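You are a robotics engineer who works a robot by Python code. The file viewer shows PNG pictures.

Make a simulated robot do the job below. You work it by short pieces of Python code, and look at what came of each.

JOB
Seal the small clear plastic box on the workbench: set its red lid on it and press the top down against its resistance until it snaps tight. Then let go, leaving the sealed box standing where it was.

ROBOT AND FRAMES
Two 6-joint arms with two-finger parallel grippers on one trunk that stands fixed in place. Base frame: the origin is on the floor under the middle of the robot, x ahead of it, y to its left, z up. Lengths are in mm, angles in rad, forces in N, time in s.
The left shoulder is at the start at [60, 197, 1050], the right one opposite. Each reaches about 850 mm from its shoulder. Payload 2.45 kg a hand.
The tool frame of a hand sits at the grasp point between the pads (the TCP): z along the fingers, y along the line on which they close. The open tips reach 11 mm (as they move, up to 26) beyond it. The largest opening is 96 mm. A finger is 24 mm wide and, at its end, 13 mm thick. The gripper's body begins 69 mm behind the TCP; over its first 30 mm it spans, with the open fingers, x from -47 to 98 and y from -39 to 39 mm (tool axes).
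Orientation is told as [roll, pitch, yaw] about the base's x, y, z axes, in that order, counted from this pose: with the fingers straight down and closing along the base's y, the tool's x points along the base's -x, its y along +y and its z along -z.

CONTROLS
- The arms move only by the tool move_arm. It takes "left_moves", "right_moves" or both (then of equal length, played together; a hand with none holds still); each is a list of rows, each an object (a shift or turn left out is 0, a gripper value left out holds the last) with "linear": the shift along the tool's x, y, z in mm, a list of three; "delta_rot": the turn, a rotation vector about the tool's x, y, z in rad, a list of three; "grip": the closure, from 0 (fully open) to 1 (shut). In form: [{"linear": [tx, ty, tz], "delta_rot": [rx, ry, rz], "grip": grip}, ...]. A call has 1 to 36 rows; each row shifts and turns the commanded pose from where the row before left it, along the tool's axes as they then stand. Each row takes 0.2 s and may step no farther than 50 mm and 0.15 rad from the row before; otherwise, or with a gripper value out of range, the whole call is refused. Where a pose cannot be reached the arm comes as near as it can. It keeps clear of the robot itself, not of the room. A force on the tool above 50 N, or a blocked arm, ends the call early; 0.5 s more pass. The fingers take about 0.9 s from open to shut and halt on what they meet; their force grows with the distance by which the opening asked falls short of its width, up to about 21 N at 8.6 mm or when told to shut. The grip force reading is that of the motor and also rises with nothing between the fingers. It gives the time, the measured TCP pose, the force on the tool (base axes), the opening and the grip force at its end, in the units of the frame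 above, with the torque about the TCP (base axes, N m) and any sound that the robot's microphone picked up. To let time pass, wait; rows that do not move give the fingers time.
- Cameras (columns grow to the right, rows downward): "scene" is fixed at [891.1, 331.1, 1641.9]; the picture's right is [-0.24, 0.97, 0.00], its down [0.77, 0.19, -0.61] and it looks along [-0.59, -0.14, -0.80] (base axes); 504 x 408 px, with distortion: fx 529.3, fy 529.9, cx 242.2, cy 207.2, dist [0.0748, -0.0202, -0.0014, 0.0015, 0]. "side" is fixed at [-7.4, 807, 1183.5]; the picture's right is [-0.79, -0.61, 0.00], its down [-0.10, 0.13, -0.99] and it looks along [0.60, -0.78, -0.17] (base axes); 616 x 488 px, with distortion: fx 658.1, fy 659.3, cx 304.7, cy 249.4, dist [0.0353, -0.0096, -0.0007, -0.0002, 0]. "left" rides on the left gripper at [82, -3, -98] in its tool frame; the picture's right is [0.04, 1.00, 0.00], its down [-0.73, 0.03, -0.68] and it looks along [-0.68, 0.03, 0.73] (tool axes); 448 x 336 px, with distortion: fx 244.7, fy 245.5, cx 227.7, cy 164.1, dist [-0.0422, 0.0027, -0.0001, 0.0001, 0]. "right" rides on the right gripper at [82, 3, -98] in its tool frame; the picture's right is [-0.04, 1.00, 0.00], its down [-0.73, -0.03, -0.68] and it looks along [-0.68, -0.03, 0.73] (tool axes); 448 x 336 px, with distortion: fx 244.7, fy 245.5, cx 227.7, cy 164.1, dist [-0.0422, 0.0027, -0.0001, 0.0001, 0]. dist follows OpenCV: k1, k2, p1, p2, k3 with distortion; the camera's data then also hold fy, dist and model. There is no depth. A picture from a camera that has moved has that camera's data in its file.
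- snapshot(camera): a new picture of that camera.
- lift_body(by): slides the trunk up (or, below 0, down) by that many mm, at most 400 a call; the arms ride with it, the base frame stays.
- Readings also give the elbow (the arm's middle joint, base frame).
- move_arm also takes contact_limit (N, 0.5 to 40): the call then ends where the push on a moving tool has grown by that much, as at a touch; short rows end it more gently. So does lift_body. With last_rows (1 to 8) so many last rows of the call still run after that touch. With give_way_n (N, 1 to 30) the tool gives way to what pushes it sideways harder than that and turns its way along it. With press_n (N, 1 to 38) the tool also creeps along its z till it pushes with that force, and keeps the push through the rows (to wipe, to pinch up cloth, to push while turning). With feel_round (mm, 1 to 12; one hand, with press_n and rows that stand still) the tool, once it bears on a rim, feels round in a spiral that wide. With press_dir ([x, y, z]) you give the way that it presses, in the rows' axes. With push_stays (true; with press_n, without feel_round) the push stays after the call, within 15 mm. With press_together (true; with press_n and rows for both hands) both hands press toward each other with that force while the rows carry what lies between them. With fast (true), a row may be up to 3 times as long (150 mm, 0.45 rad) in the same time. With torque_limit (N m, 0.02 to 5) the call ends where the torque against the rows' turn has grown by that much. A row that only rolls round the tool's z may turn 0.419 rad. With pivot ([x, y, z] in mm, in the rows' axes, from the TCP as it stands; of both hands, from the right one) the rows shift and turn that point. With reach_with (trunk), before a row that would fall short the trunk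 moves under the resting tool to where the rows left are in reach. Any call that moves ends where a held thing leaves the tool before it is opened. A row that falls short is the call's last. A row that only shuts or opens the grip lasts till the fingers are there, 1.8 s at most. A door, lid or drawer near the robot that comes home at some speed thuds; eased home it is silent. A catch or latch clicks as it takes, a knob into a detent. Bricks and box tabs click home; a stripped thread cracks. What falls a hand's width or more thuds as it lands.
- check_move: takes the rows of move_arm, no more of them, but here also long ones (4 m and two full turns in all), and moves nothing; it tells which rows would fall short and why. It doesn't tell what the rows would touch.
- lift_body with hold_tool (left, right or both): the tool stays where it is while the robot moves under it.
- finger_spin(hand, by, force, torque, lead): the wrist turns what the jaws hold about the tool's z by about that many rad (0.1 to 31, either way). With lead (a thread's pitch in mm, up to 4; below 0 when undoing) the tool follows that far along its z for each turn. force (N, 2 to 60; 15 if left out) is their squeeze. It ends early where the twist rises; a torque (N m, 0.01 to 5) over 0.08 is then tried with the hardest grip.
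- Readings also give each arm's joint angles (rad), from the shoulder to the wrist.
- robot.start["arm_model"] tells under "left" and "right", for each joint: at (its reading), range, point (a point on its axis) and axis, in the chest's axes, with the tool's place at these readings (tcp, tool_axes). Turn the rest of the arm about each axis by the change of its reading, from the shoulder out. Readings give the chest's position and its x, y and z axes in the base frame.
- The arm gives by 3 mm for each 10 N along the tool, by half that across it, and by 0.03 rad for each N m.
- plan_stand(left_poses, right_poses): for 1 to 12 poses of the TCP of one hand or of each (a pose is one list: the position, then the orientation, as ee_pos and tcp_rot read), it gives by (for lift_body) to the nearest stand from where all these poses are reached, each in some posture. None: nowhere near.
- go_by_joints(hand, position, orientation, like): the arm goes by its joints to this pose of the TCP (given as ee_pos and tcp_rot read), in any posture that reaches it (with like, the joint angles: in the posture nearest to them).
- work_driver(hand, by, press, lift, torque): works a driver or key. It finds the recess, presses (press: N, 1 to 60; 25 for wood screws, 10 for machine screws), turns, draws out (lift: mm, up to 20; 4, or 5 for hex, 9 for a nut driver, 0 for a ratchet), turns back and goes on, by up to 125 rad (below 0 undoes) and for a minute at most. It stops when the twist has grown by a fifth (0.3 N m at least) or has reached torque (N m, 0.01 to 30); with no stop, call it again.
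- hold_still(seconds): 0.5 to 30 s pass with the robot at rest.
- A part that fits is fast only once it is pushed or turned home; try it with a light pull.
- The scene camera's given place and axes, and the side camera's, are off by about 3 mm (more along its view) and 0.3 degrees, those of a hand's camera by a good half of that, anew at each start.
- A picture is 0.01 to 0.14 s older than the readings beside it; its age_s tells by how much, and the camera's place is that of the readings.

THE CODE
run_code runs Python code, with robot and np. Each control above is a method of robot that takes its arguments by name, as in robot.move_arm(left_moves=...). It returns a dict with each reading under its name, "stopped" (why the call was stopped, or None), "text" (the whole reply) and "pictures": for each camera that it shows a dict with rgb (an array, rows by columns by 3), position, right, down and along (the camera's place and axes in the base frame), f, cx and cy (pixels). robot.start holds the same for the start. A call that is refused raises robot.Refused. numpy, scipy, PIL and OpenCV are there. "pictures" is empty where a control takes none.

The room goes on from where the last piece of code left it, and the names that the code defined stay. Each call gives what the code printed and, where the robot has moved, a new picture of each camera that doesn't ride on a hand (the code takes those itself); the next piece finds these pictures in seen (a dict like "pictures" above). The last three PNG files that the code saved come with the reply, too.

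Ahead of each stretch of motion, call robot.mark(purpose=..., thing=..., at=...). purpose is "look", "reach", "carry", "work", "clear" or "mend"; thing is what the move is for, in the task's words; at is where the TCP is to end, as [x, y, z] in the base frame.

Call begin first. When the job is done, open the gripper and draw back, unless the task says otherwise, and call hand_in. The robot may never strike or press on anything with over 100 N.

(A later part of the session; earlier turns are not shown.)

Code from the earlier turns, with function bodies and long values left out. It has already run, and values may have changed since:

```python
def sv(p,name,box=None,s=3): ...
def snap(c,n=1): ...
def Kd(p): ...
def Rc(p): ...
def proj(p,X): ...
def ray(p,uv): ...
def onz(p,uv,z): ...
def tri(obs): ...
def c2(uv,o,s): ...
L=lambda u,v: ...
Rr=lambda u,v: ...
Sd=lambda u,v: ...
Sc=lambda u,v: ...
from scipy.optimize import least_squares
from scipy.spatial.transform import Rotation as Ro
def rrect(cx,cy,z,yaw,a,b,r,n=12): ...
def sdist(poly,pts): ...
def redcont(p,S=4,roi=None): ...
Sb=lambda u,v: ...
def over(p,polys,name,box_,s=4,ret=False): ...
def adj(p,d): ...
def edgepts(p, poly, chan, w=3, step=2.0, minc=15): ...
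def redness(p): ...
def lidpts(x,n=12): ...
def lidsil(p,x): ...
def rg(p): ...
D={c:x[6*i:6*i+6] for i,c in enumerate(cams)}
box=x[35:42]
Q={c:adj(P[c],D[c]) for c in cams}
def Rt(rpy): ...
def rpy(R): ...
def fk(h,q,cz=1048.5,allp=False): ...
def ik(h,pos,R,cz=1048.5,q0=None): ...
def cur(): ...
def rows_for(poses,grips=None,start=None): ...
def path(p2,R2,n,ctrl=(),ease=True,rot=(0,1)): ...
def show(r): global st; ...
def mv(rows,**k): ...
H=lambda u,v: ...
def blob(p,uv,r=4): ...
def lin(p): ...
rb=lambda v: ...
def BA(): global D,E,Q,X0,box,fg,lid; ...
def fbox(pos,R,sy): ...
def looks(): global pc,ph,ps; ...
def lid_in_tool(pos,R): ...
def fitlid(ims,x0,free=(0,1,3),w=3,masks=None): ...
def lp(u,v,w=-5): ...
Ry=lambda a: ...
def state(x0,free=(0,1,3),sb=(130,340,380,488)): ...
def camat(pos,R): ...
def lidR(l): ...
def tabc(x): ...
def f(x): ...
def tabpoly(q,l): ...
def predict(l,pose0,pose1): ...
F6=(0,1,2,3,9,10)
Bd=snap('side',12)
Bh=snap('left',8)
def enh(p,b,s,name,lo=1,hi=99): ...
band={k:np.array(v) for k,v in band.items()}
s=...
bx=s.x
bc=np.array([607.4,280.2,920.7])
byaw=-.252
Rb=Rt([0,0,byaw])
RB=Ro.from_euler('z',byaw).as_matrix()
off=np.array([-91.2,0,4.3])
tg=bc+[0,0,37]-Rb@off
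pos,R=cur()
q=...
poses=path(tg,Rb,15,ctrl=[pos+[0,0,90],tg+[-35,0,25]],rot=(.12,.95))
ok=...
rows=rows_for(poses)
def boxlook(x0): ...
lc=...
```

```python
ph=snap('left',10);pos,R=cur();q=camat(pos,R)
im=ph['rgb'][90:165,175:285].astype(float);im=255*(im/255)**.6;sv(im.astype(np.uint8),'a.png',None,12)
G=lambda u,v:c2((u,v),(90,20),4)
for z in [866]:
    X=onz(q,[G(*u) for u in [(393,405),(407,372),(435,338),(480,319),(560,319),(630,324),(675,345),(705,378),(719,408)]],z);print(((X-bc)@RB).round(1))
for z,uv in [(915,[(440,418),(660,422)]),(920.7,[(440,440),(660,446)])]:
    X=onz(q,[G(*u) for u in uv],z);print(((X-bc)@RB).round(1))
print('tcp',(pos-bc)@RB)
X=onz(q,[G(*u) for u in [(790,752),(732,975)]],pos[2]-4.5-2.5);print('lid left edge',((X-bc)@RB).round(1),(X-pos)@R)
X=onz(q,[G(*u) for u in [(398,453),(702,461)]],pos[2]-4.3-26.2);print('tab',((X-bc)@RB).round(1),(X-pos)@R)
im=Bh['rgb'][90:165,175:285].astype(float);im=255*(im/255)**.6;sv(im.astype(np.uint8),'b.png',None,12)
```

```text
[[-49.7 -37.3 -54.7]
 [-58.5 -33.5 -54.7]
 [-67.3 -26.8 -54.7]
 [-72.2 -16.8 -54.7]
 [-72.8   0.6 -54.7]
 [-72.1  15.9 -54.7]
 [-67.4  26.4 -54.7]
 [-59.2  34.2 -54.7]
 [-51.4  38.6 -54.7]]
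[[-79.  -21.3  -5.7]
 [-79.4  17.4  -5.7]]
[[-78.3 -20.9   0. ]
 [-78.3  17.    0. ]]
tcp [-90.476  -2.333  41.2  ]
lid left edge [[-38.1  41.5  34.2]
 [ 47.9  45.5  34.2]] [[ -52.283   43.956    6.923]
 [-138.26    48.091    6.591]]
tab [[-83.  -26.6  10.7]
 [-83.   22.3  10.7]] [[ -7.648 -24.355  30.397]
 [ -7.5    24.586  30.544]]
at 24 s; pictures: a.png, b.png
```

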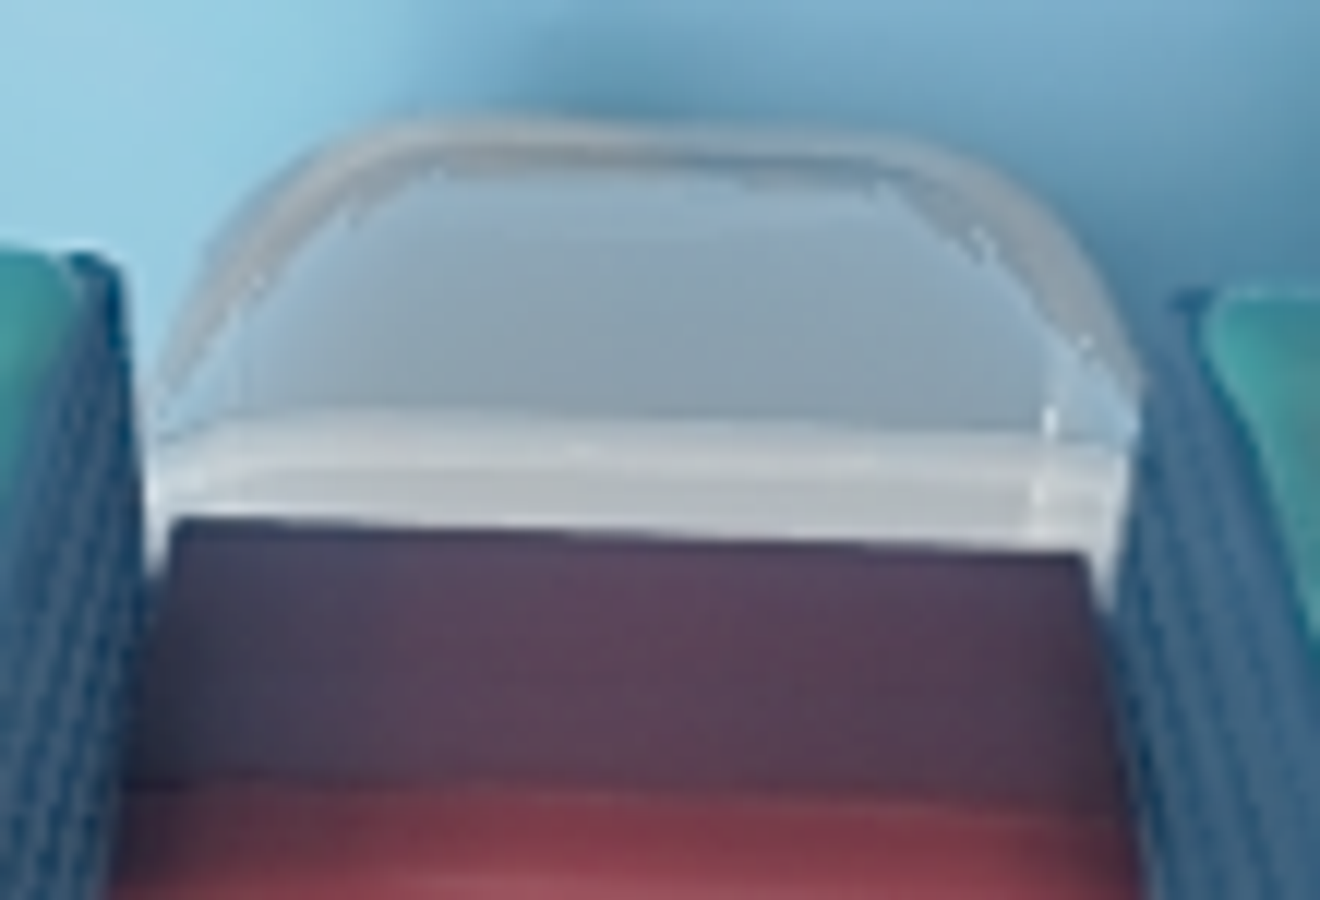

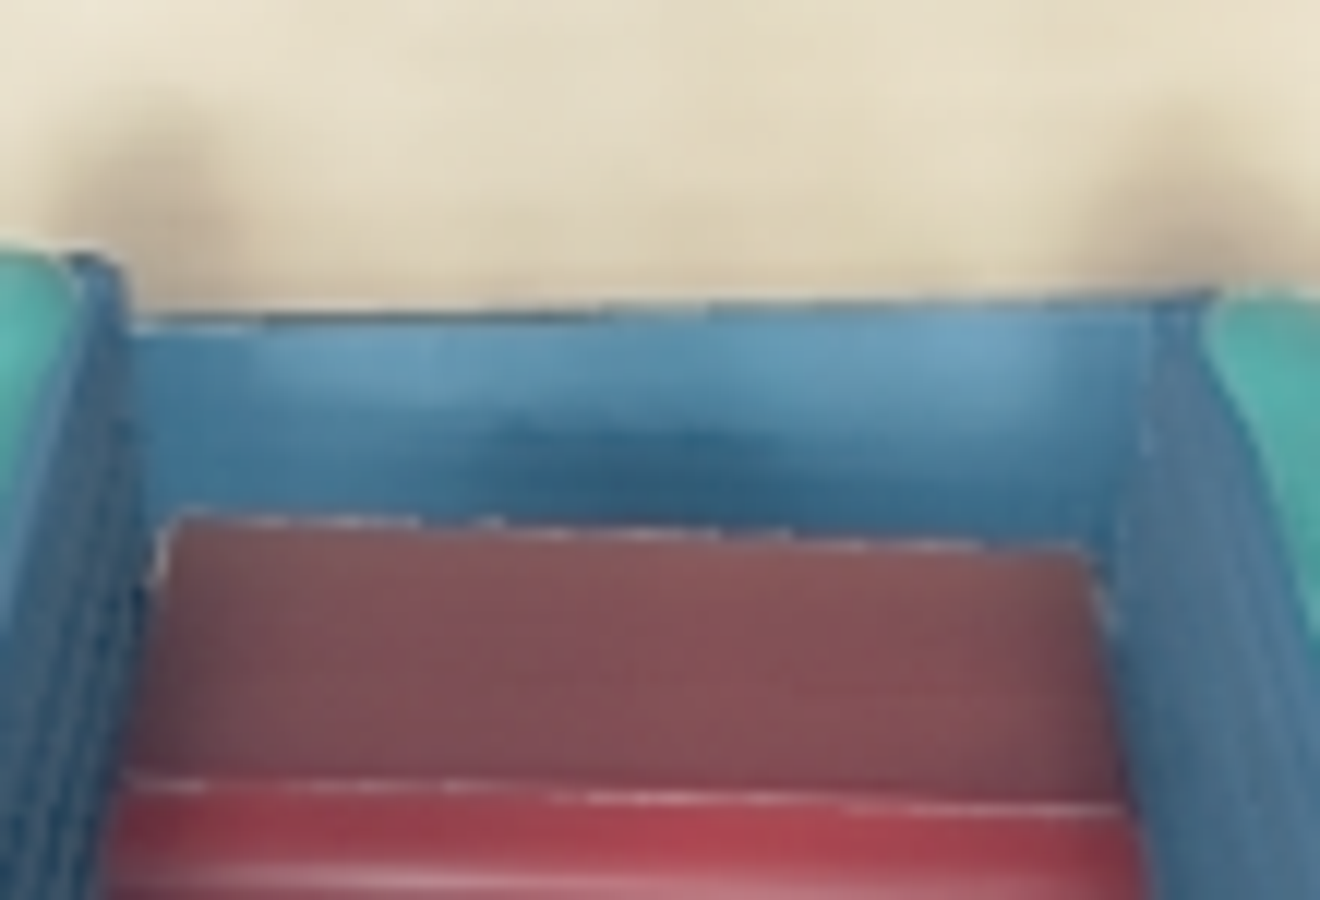

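```python
def bp(u,v,w): return bc+RB@[u,v,w]
Rp=Rt([0,0.001,-.248])
robot.mark(purpose='carry',thing='red lid',at=bp(-91.8,.4,12).round(1).tolist())
mv(rows_for(path(bp(-91.8,.4,33),Rp,3,ease=False)))
print('tcp',(cur()[0]-bc)@RB)
lc=boxlook(predict(lc,(pos,R),cur()))
```

```text
time: 25.4
left_ee_pos: [518.3, 304.0, 953.8]
left_tcp_rot: [-0.004, 0.0, -0.252]
left_contact_force: [0.1, 0.0, 0.1]
left_torque: [0.02, 0.06, -0.01]
left_gripper_width: 50.2
left_grasp_force: 20.6
left_joint angles: [0.124, 0.525, 0.0, 1.58, -0.403, 1.03, -0.169]
left_elbow: [255.4, 314.5, 1300.1]
left joints allow a turn about the tool's z of: [2.793, -3.142]
chest position: [1.3, -0.7, 1048.2]
stopped: None
tcp [-92.22    0.832  33.1  ]
(array([607.446, 279.793, 948.881,  -0.258,  83.997,  48.661,  30.113,  15.959,   2.95 ,  -0.007,  -0.002]), np.float64(0.12729102296104167), [97, 60])
lid in tool [-92.366  -1.195   4.923]
lid in box frame [ 0.146 -0.383 28.181] -0.005692194958382024 [-0.007 -0.002]
at 25 s; pictures: scene, side, c.png, b.png, a.png
```

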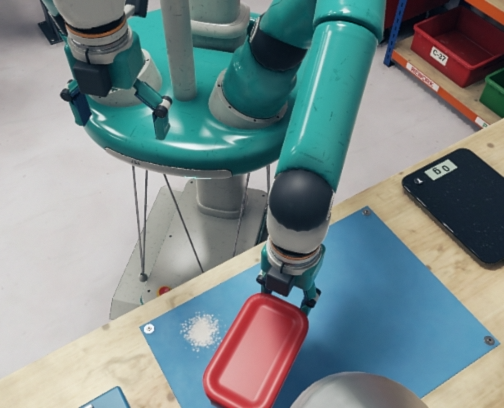

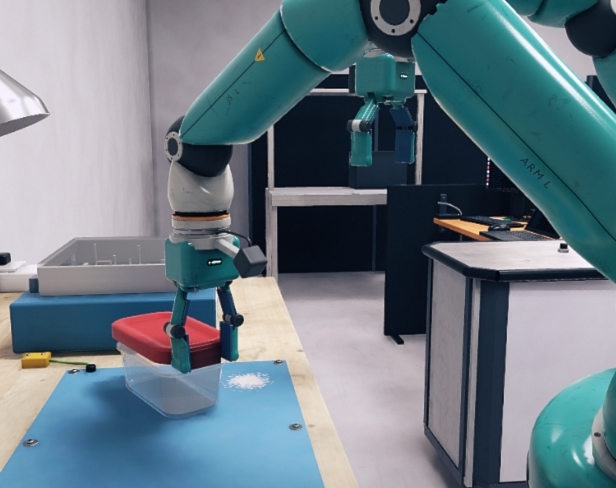

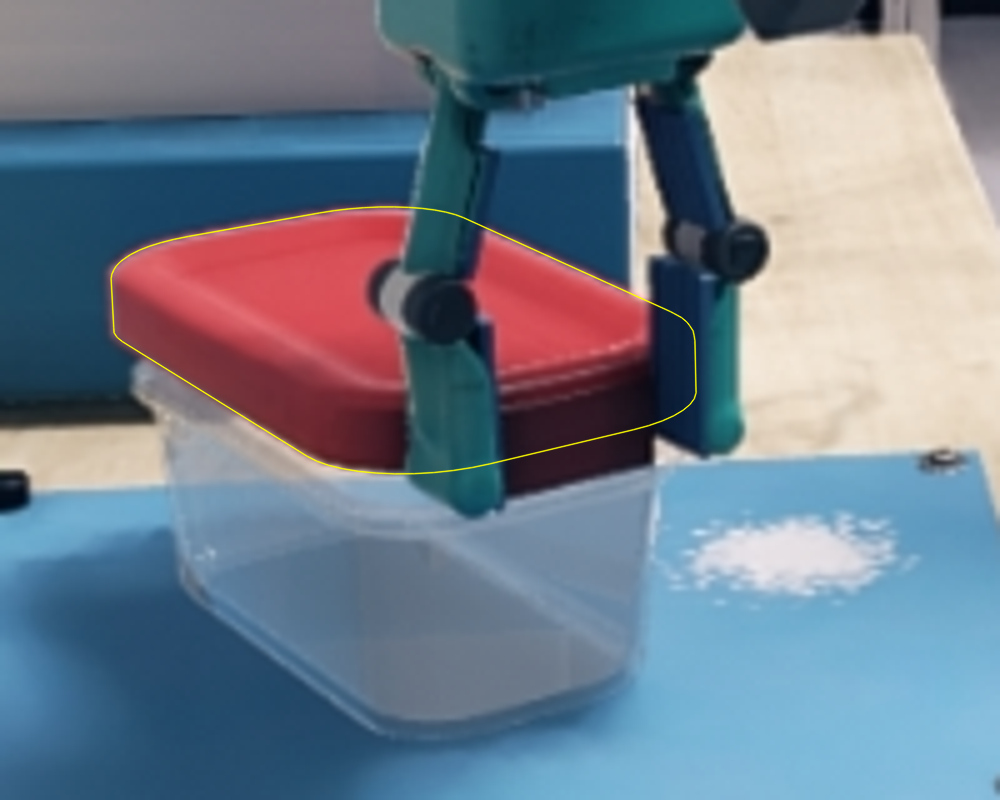

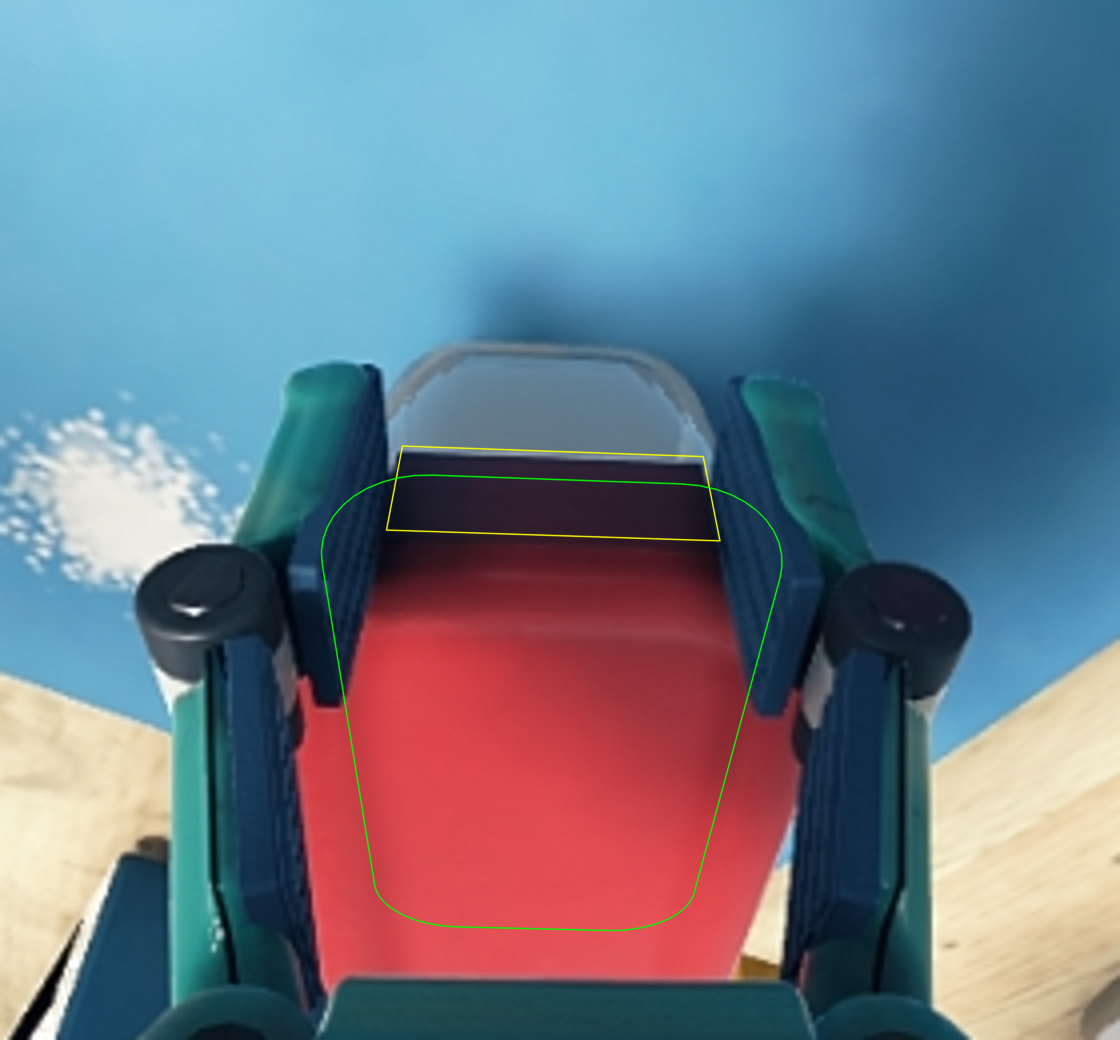

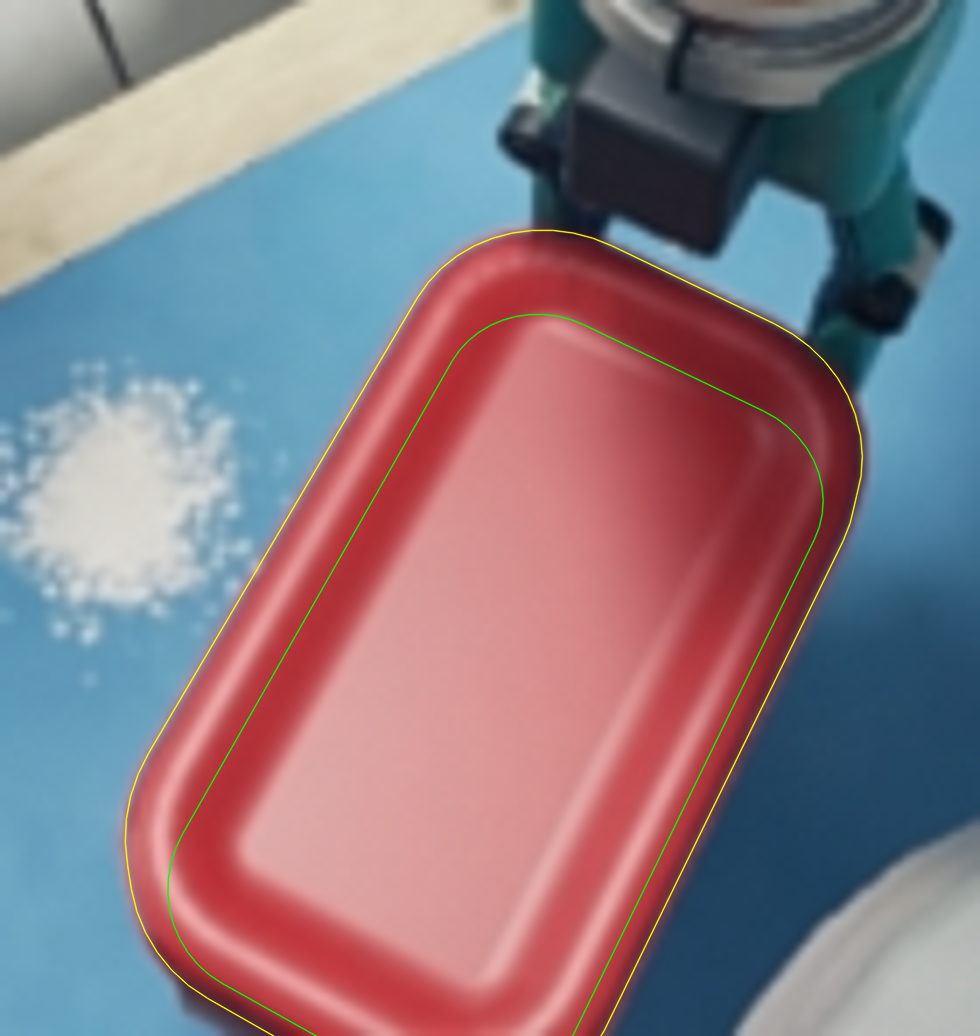

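```python
pos,R=cur()
mv([{'linear':[0,0,2]}]*8,contact_limit=3)
print('tcp',(cur()[0]-bc)@RB)
lc=boxlook(predict(lc,(pos,R),cur()))
```

```text
time: 27.4
left_ee_pos: [517.9, 303.2, 943.5]
left_tcp_rot: [-0.003, -0.002, -0.252]
left_contact_force: [0.4, -0.1, 1.2]
left_torque: [0.09, -0.01, -0.02]
left_gripper_width: 50.2
left_grasp_force: 20.7
left_joint angles: [0.131, 0.538, 0.0, 1.599, -0.412, 0.997, -0.159]
left_elbow: [258.7, 310.6, 1293.8]
left joints allow a turn about the tool's z of: [2.793, -3.142]
chest position: [1.1, -0.8, 1048.1]
stopped in row 8 (left hand): the force on the tool changed by as much as was asked; the commanded pose now lies on the row's line, as far along as the tool got
stopped: stopped in row 8 (left hand): the force on the tool changed by as much as was asked; the commanded pose now lies on the row's line, as far along as the tool got
tcp [-92.408  -0.042  22.8  ]
(array([607.07 , 278.882, 938.331,  -0.259,  83.997,  48.661,  30.113,  15.959,   2.95 ,  -0.007,  -0.003]), np.float64(0.11226658474783197), [94, 60])
lid in tool [-92.406  -1.3     5.358]
lid in box frame [ 0.009 -1.359 17.631] -0.006664485563749489 [-0.007 -0.003]
at 27 s; pictures: scene, side, c.png, b.png, a.png
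```

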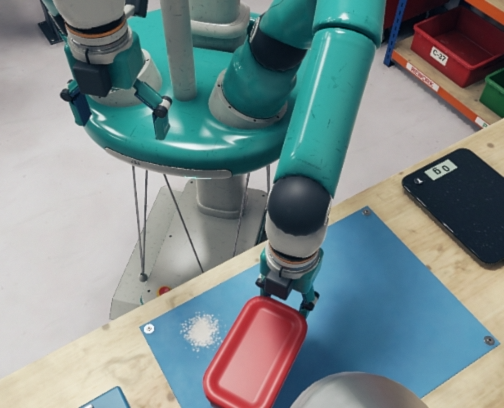

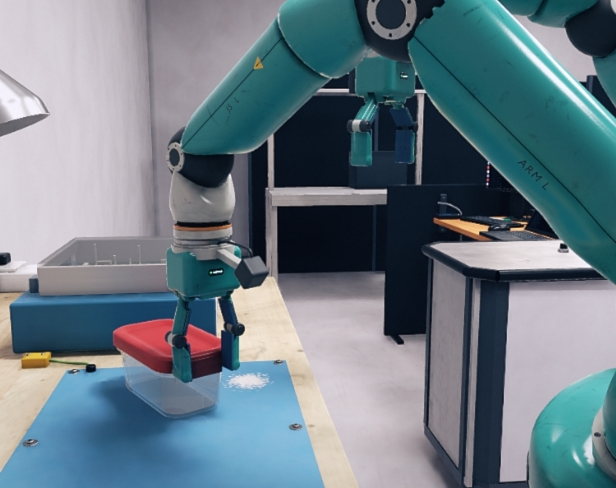

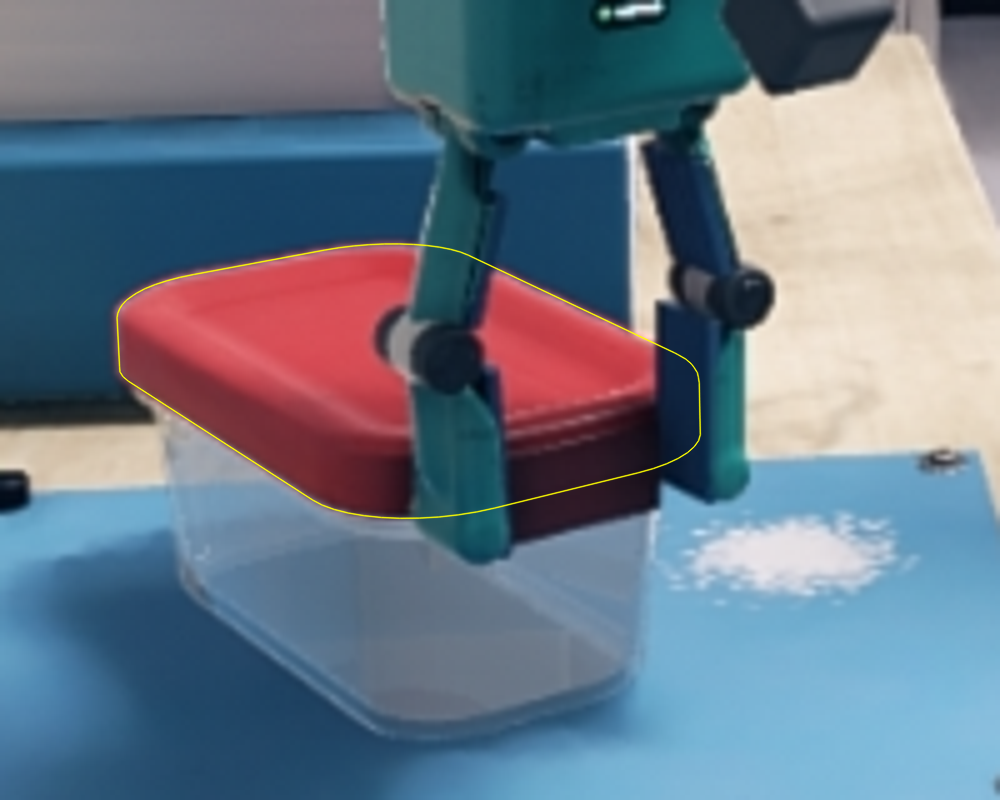

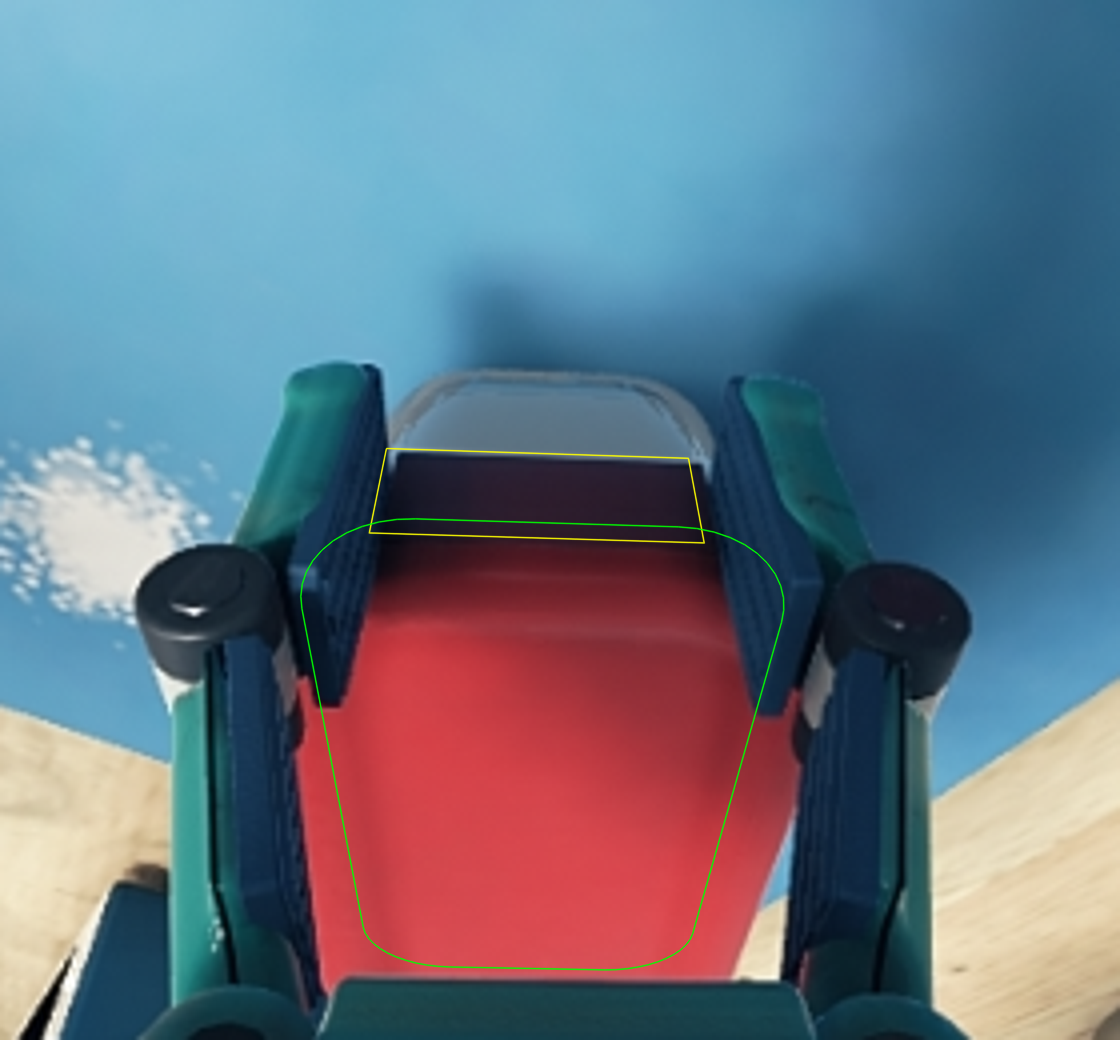

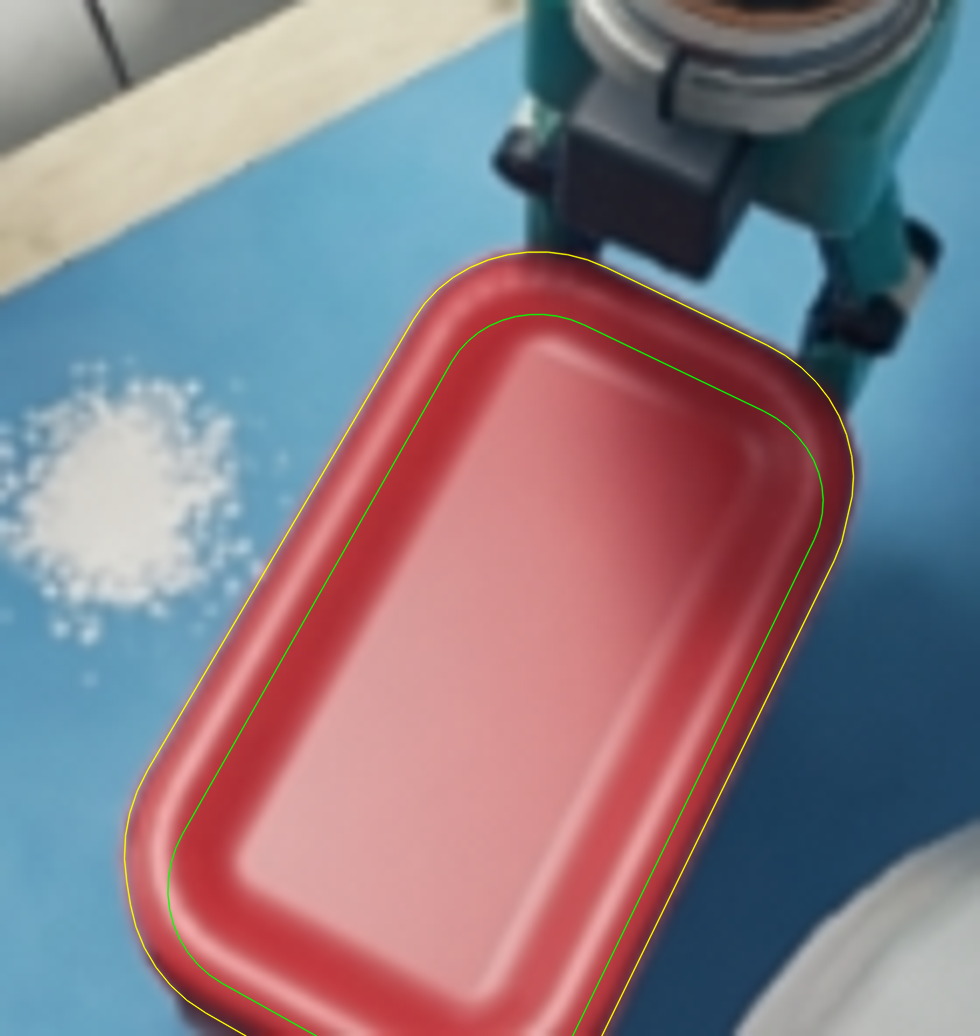

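```python
r=robot.snapshot(camera='left');print([k for k in r]);print(r['text'])
ps=snap('side',8);enh(ps,(105,310,245,425),9,'a.png')
```

```text
['stopped', 'text', 'taken', 'pictures']
taken
at 27 s; pictures: a.png
```

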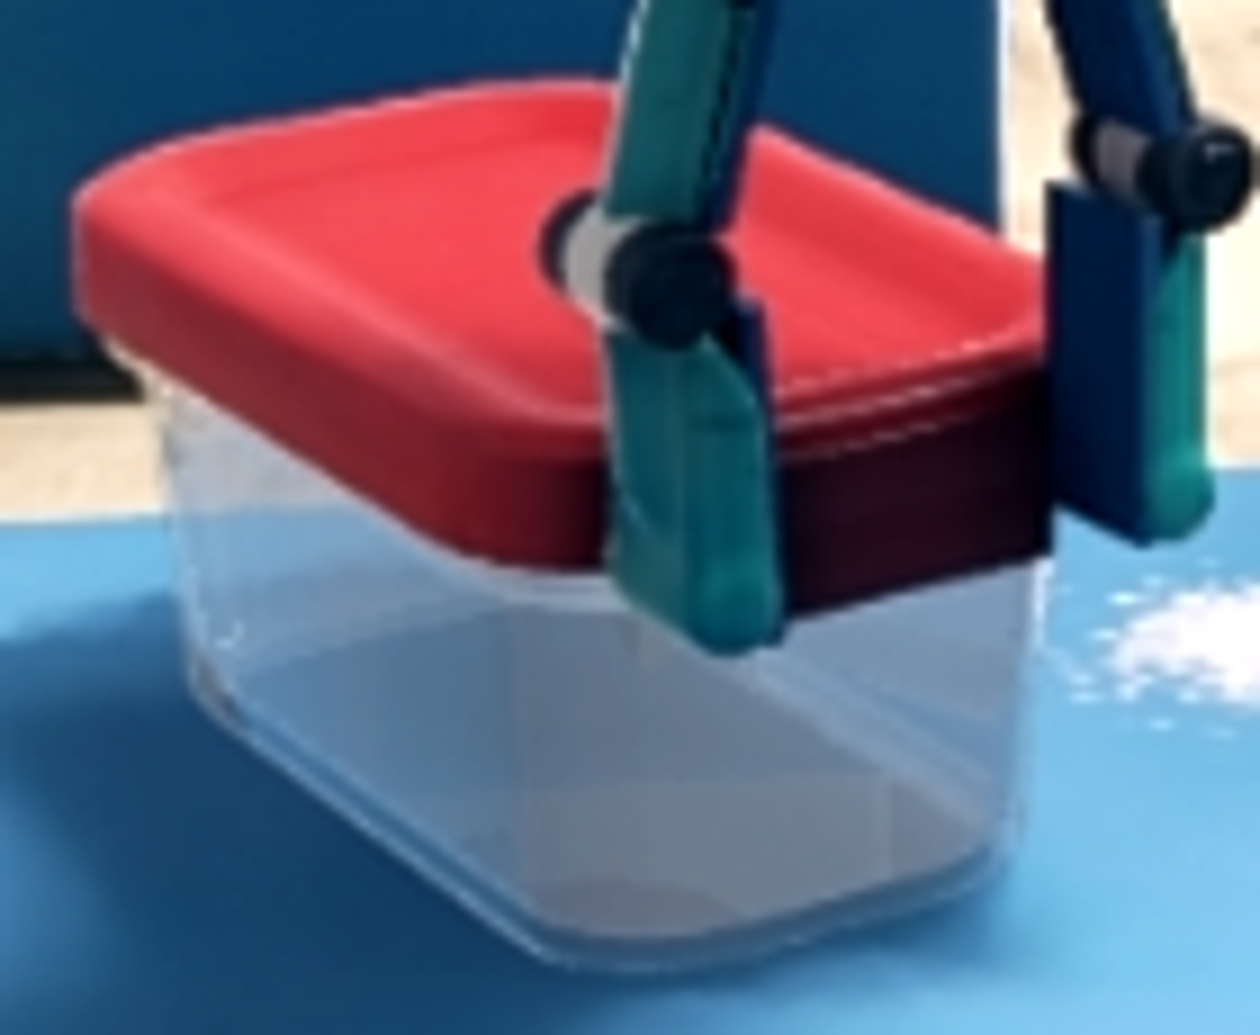

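```python
pos,R=cur()
robot.mark(purpose='carry',thing='red lid',at=bp(-92.3,1,15).round(1).tolist())
mv([{'linear':[0,.3,-1.3]},{'linear':[0,.7,0],'delta_rot':[-.005,0,-.005]}]+[{'linear':[0,0,1.2]}]*8,contact_limit=4)
print('tcp',(cur()[0]-bc)@RB)
lc=boxlook(predict(lc,(pos,R),cur()))
```

```text
time: 29.2
left_ee_pos: [520.4, 303.6, 944.5]
left_tcp_rot: [-0.004, -0.001, -0.245]
left_contact_force: [-0.2, -0.4, 0.9]
left_torque: [-0.01, 0.04, -0.01]
left_gripper_width: 50.2
left_grasp_force: 21.0
left_joint angles: [0.133, 0.539, 0.0, 1.595, -0.412, 0.997, -0.152]
left_elbow: [261.1, 314.6, 1290.1]
left joints allow a turn about the tool's z of: [2.793, -3.142]
chest position: [1.1, -0.8, 1048.1]
stopped in row 6 (left hand): the force on the tool changed by as much as was asked; the commanded pose now lies on the row's line, as far along as the tool got
stopped: stopped in row 6 (left hand): the force on the tool changed by as much as was asked; the commanded pose now lies on the row's line, as far along as the tool got
tcp [-90.087   0.968  23.8  ]
(array([608.131, 280.865, 938.823,  -0.248,  83.997,  48.661,  30.113,  15.959,   2.95 ,  -0.005,  -0.006]), np.float64(0.10877539675834763), [93, 60])
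lid in tool [-90.62   -0.753   5.771]
lid in box frame [ 0.542  0.827 18.123] 0.003509987247219737 [-0.005 -0.006]
at 29 s; pictures: scene, side, c.png, b.png, a.png
```

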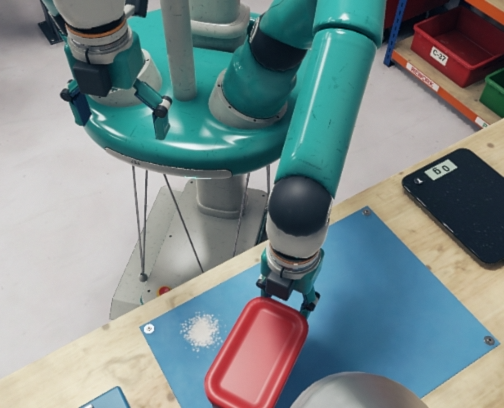

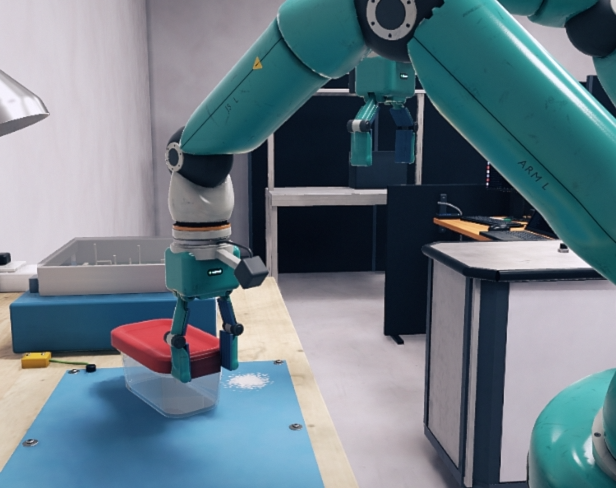

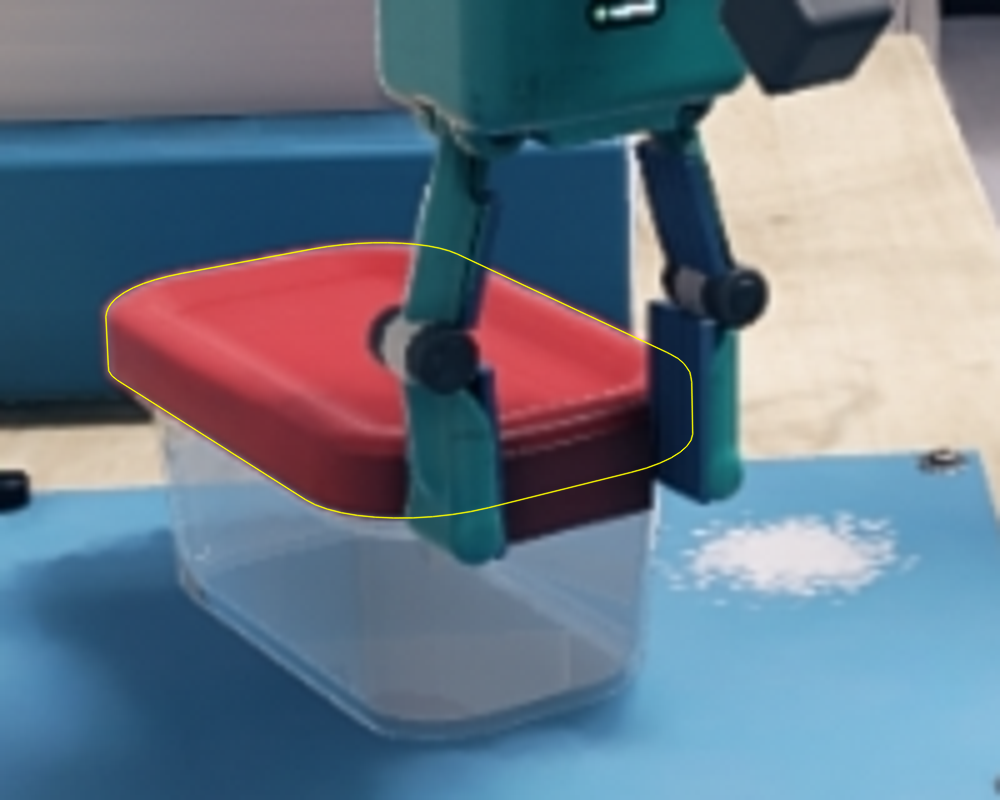

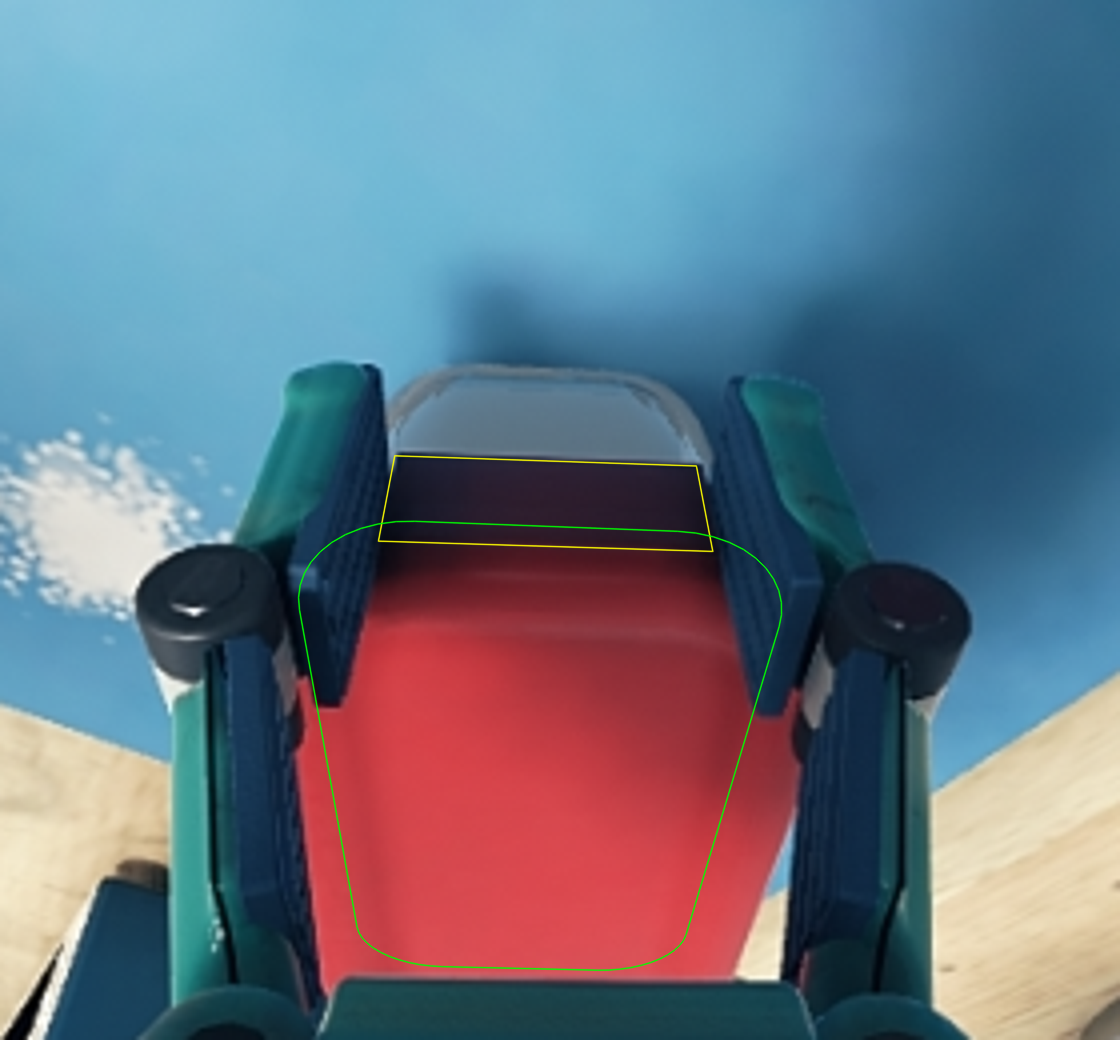

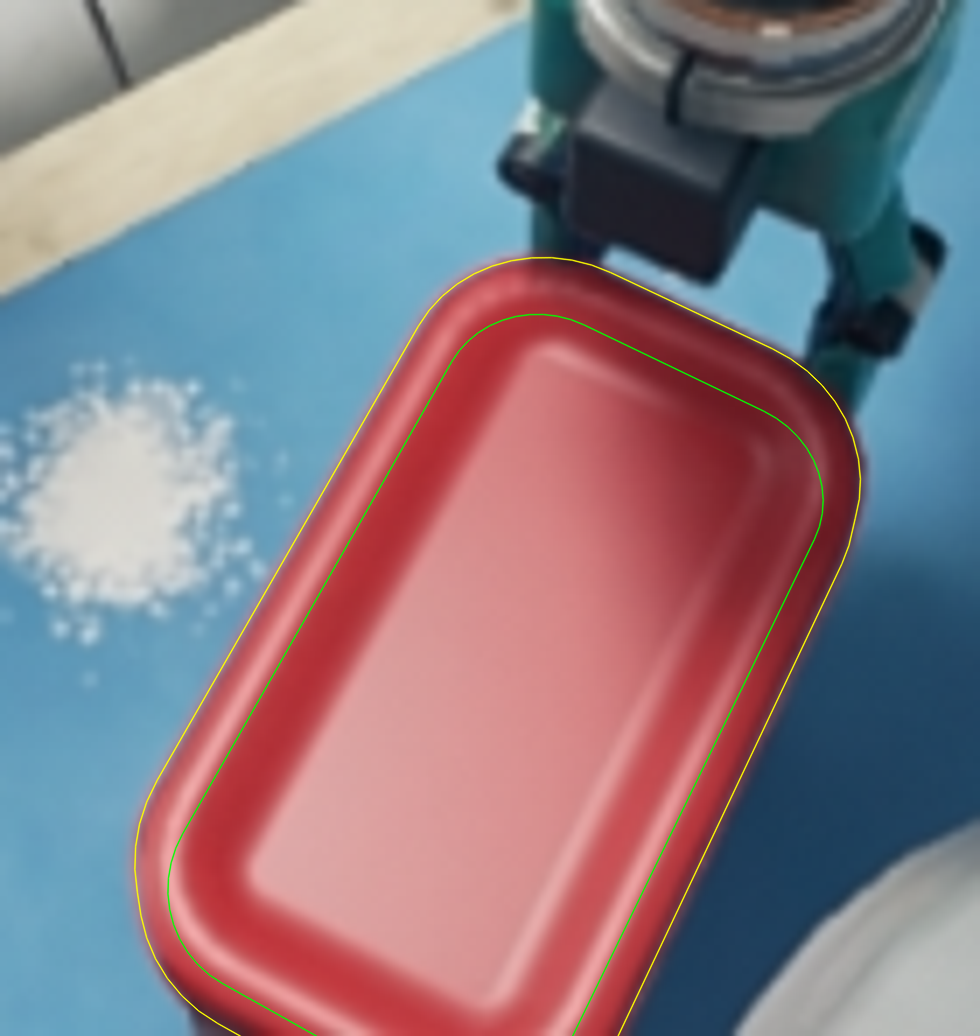

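```python
pos,R=cur()
robot.mark(purpose='carry',thing='red lid',at=bp(-92.5,.6,15).round(1).tolist())
mv([{'linear':[.5,0,-1.3]},{'linear':[1.6,-.4,0]}]+[{'linear':[0,0,1.2]}]*8,contact_limit=4)
print('tcp',(cur()[0]-bc)@RB)
lc=boxlook(predict(lc,(pos,R),cur()))
```

```text
time: 31.5
left_ee_pos: [516.4, 303.6, 934.3]
left_tcp_rot: [0.004, -0.004, -0.245]
left_contact_force: [-1.0, -0.1, 0.2]
left_torque: [-0.07, -0.13, -0.09]
left_gripper_width: 50.2
left_grasp_force: 20.6
left_joint angles: [0.136, 0.543, 0.0, 1.623, -0.428, 0.965, -0.14]
left_elbow: [260.4, 315.6, 1293.0]
left joints allow a turn about the tool's z of: [2.793, -3.142]
chest position: [1.2, -0.8, 1048.2]
stopped: None
tcp [-93.96   -0.029  13.6  ]
(array([604.533, 280.794, 935.451,  -0.252,  83.997,  48.661,  30.113,  15.959,   2.95 ,  -0.001,  -0.063]), np.float64(0.10013475310742223), [93, 63])
lid in tool [-91.036  -0.745  -0.79 ]
lid in box frame [-2.925 -0.14  14.751] 0.00036144508676100306 [-0.001 -0.063]
at 32 s; pictures: scene, side, c.png, b.png, a.png
```

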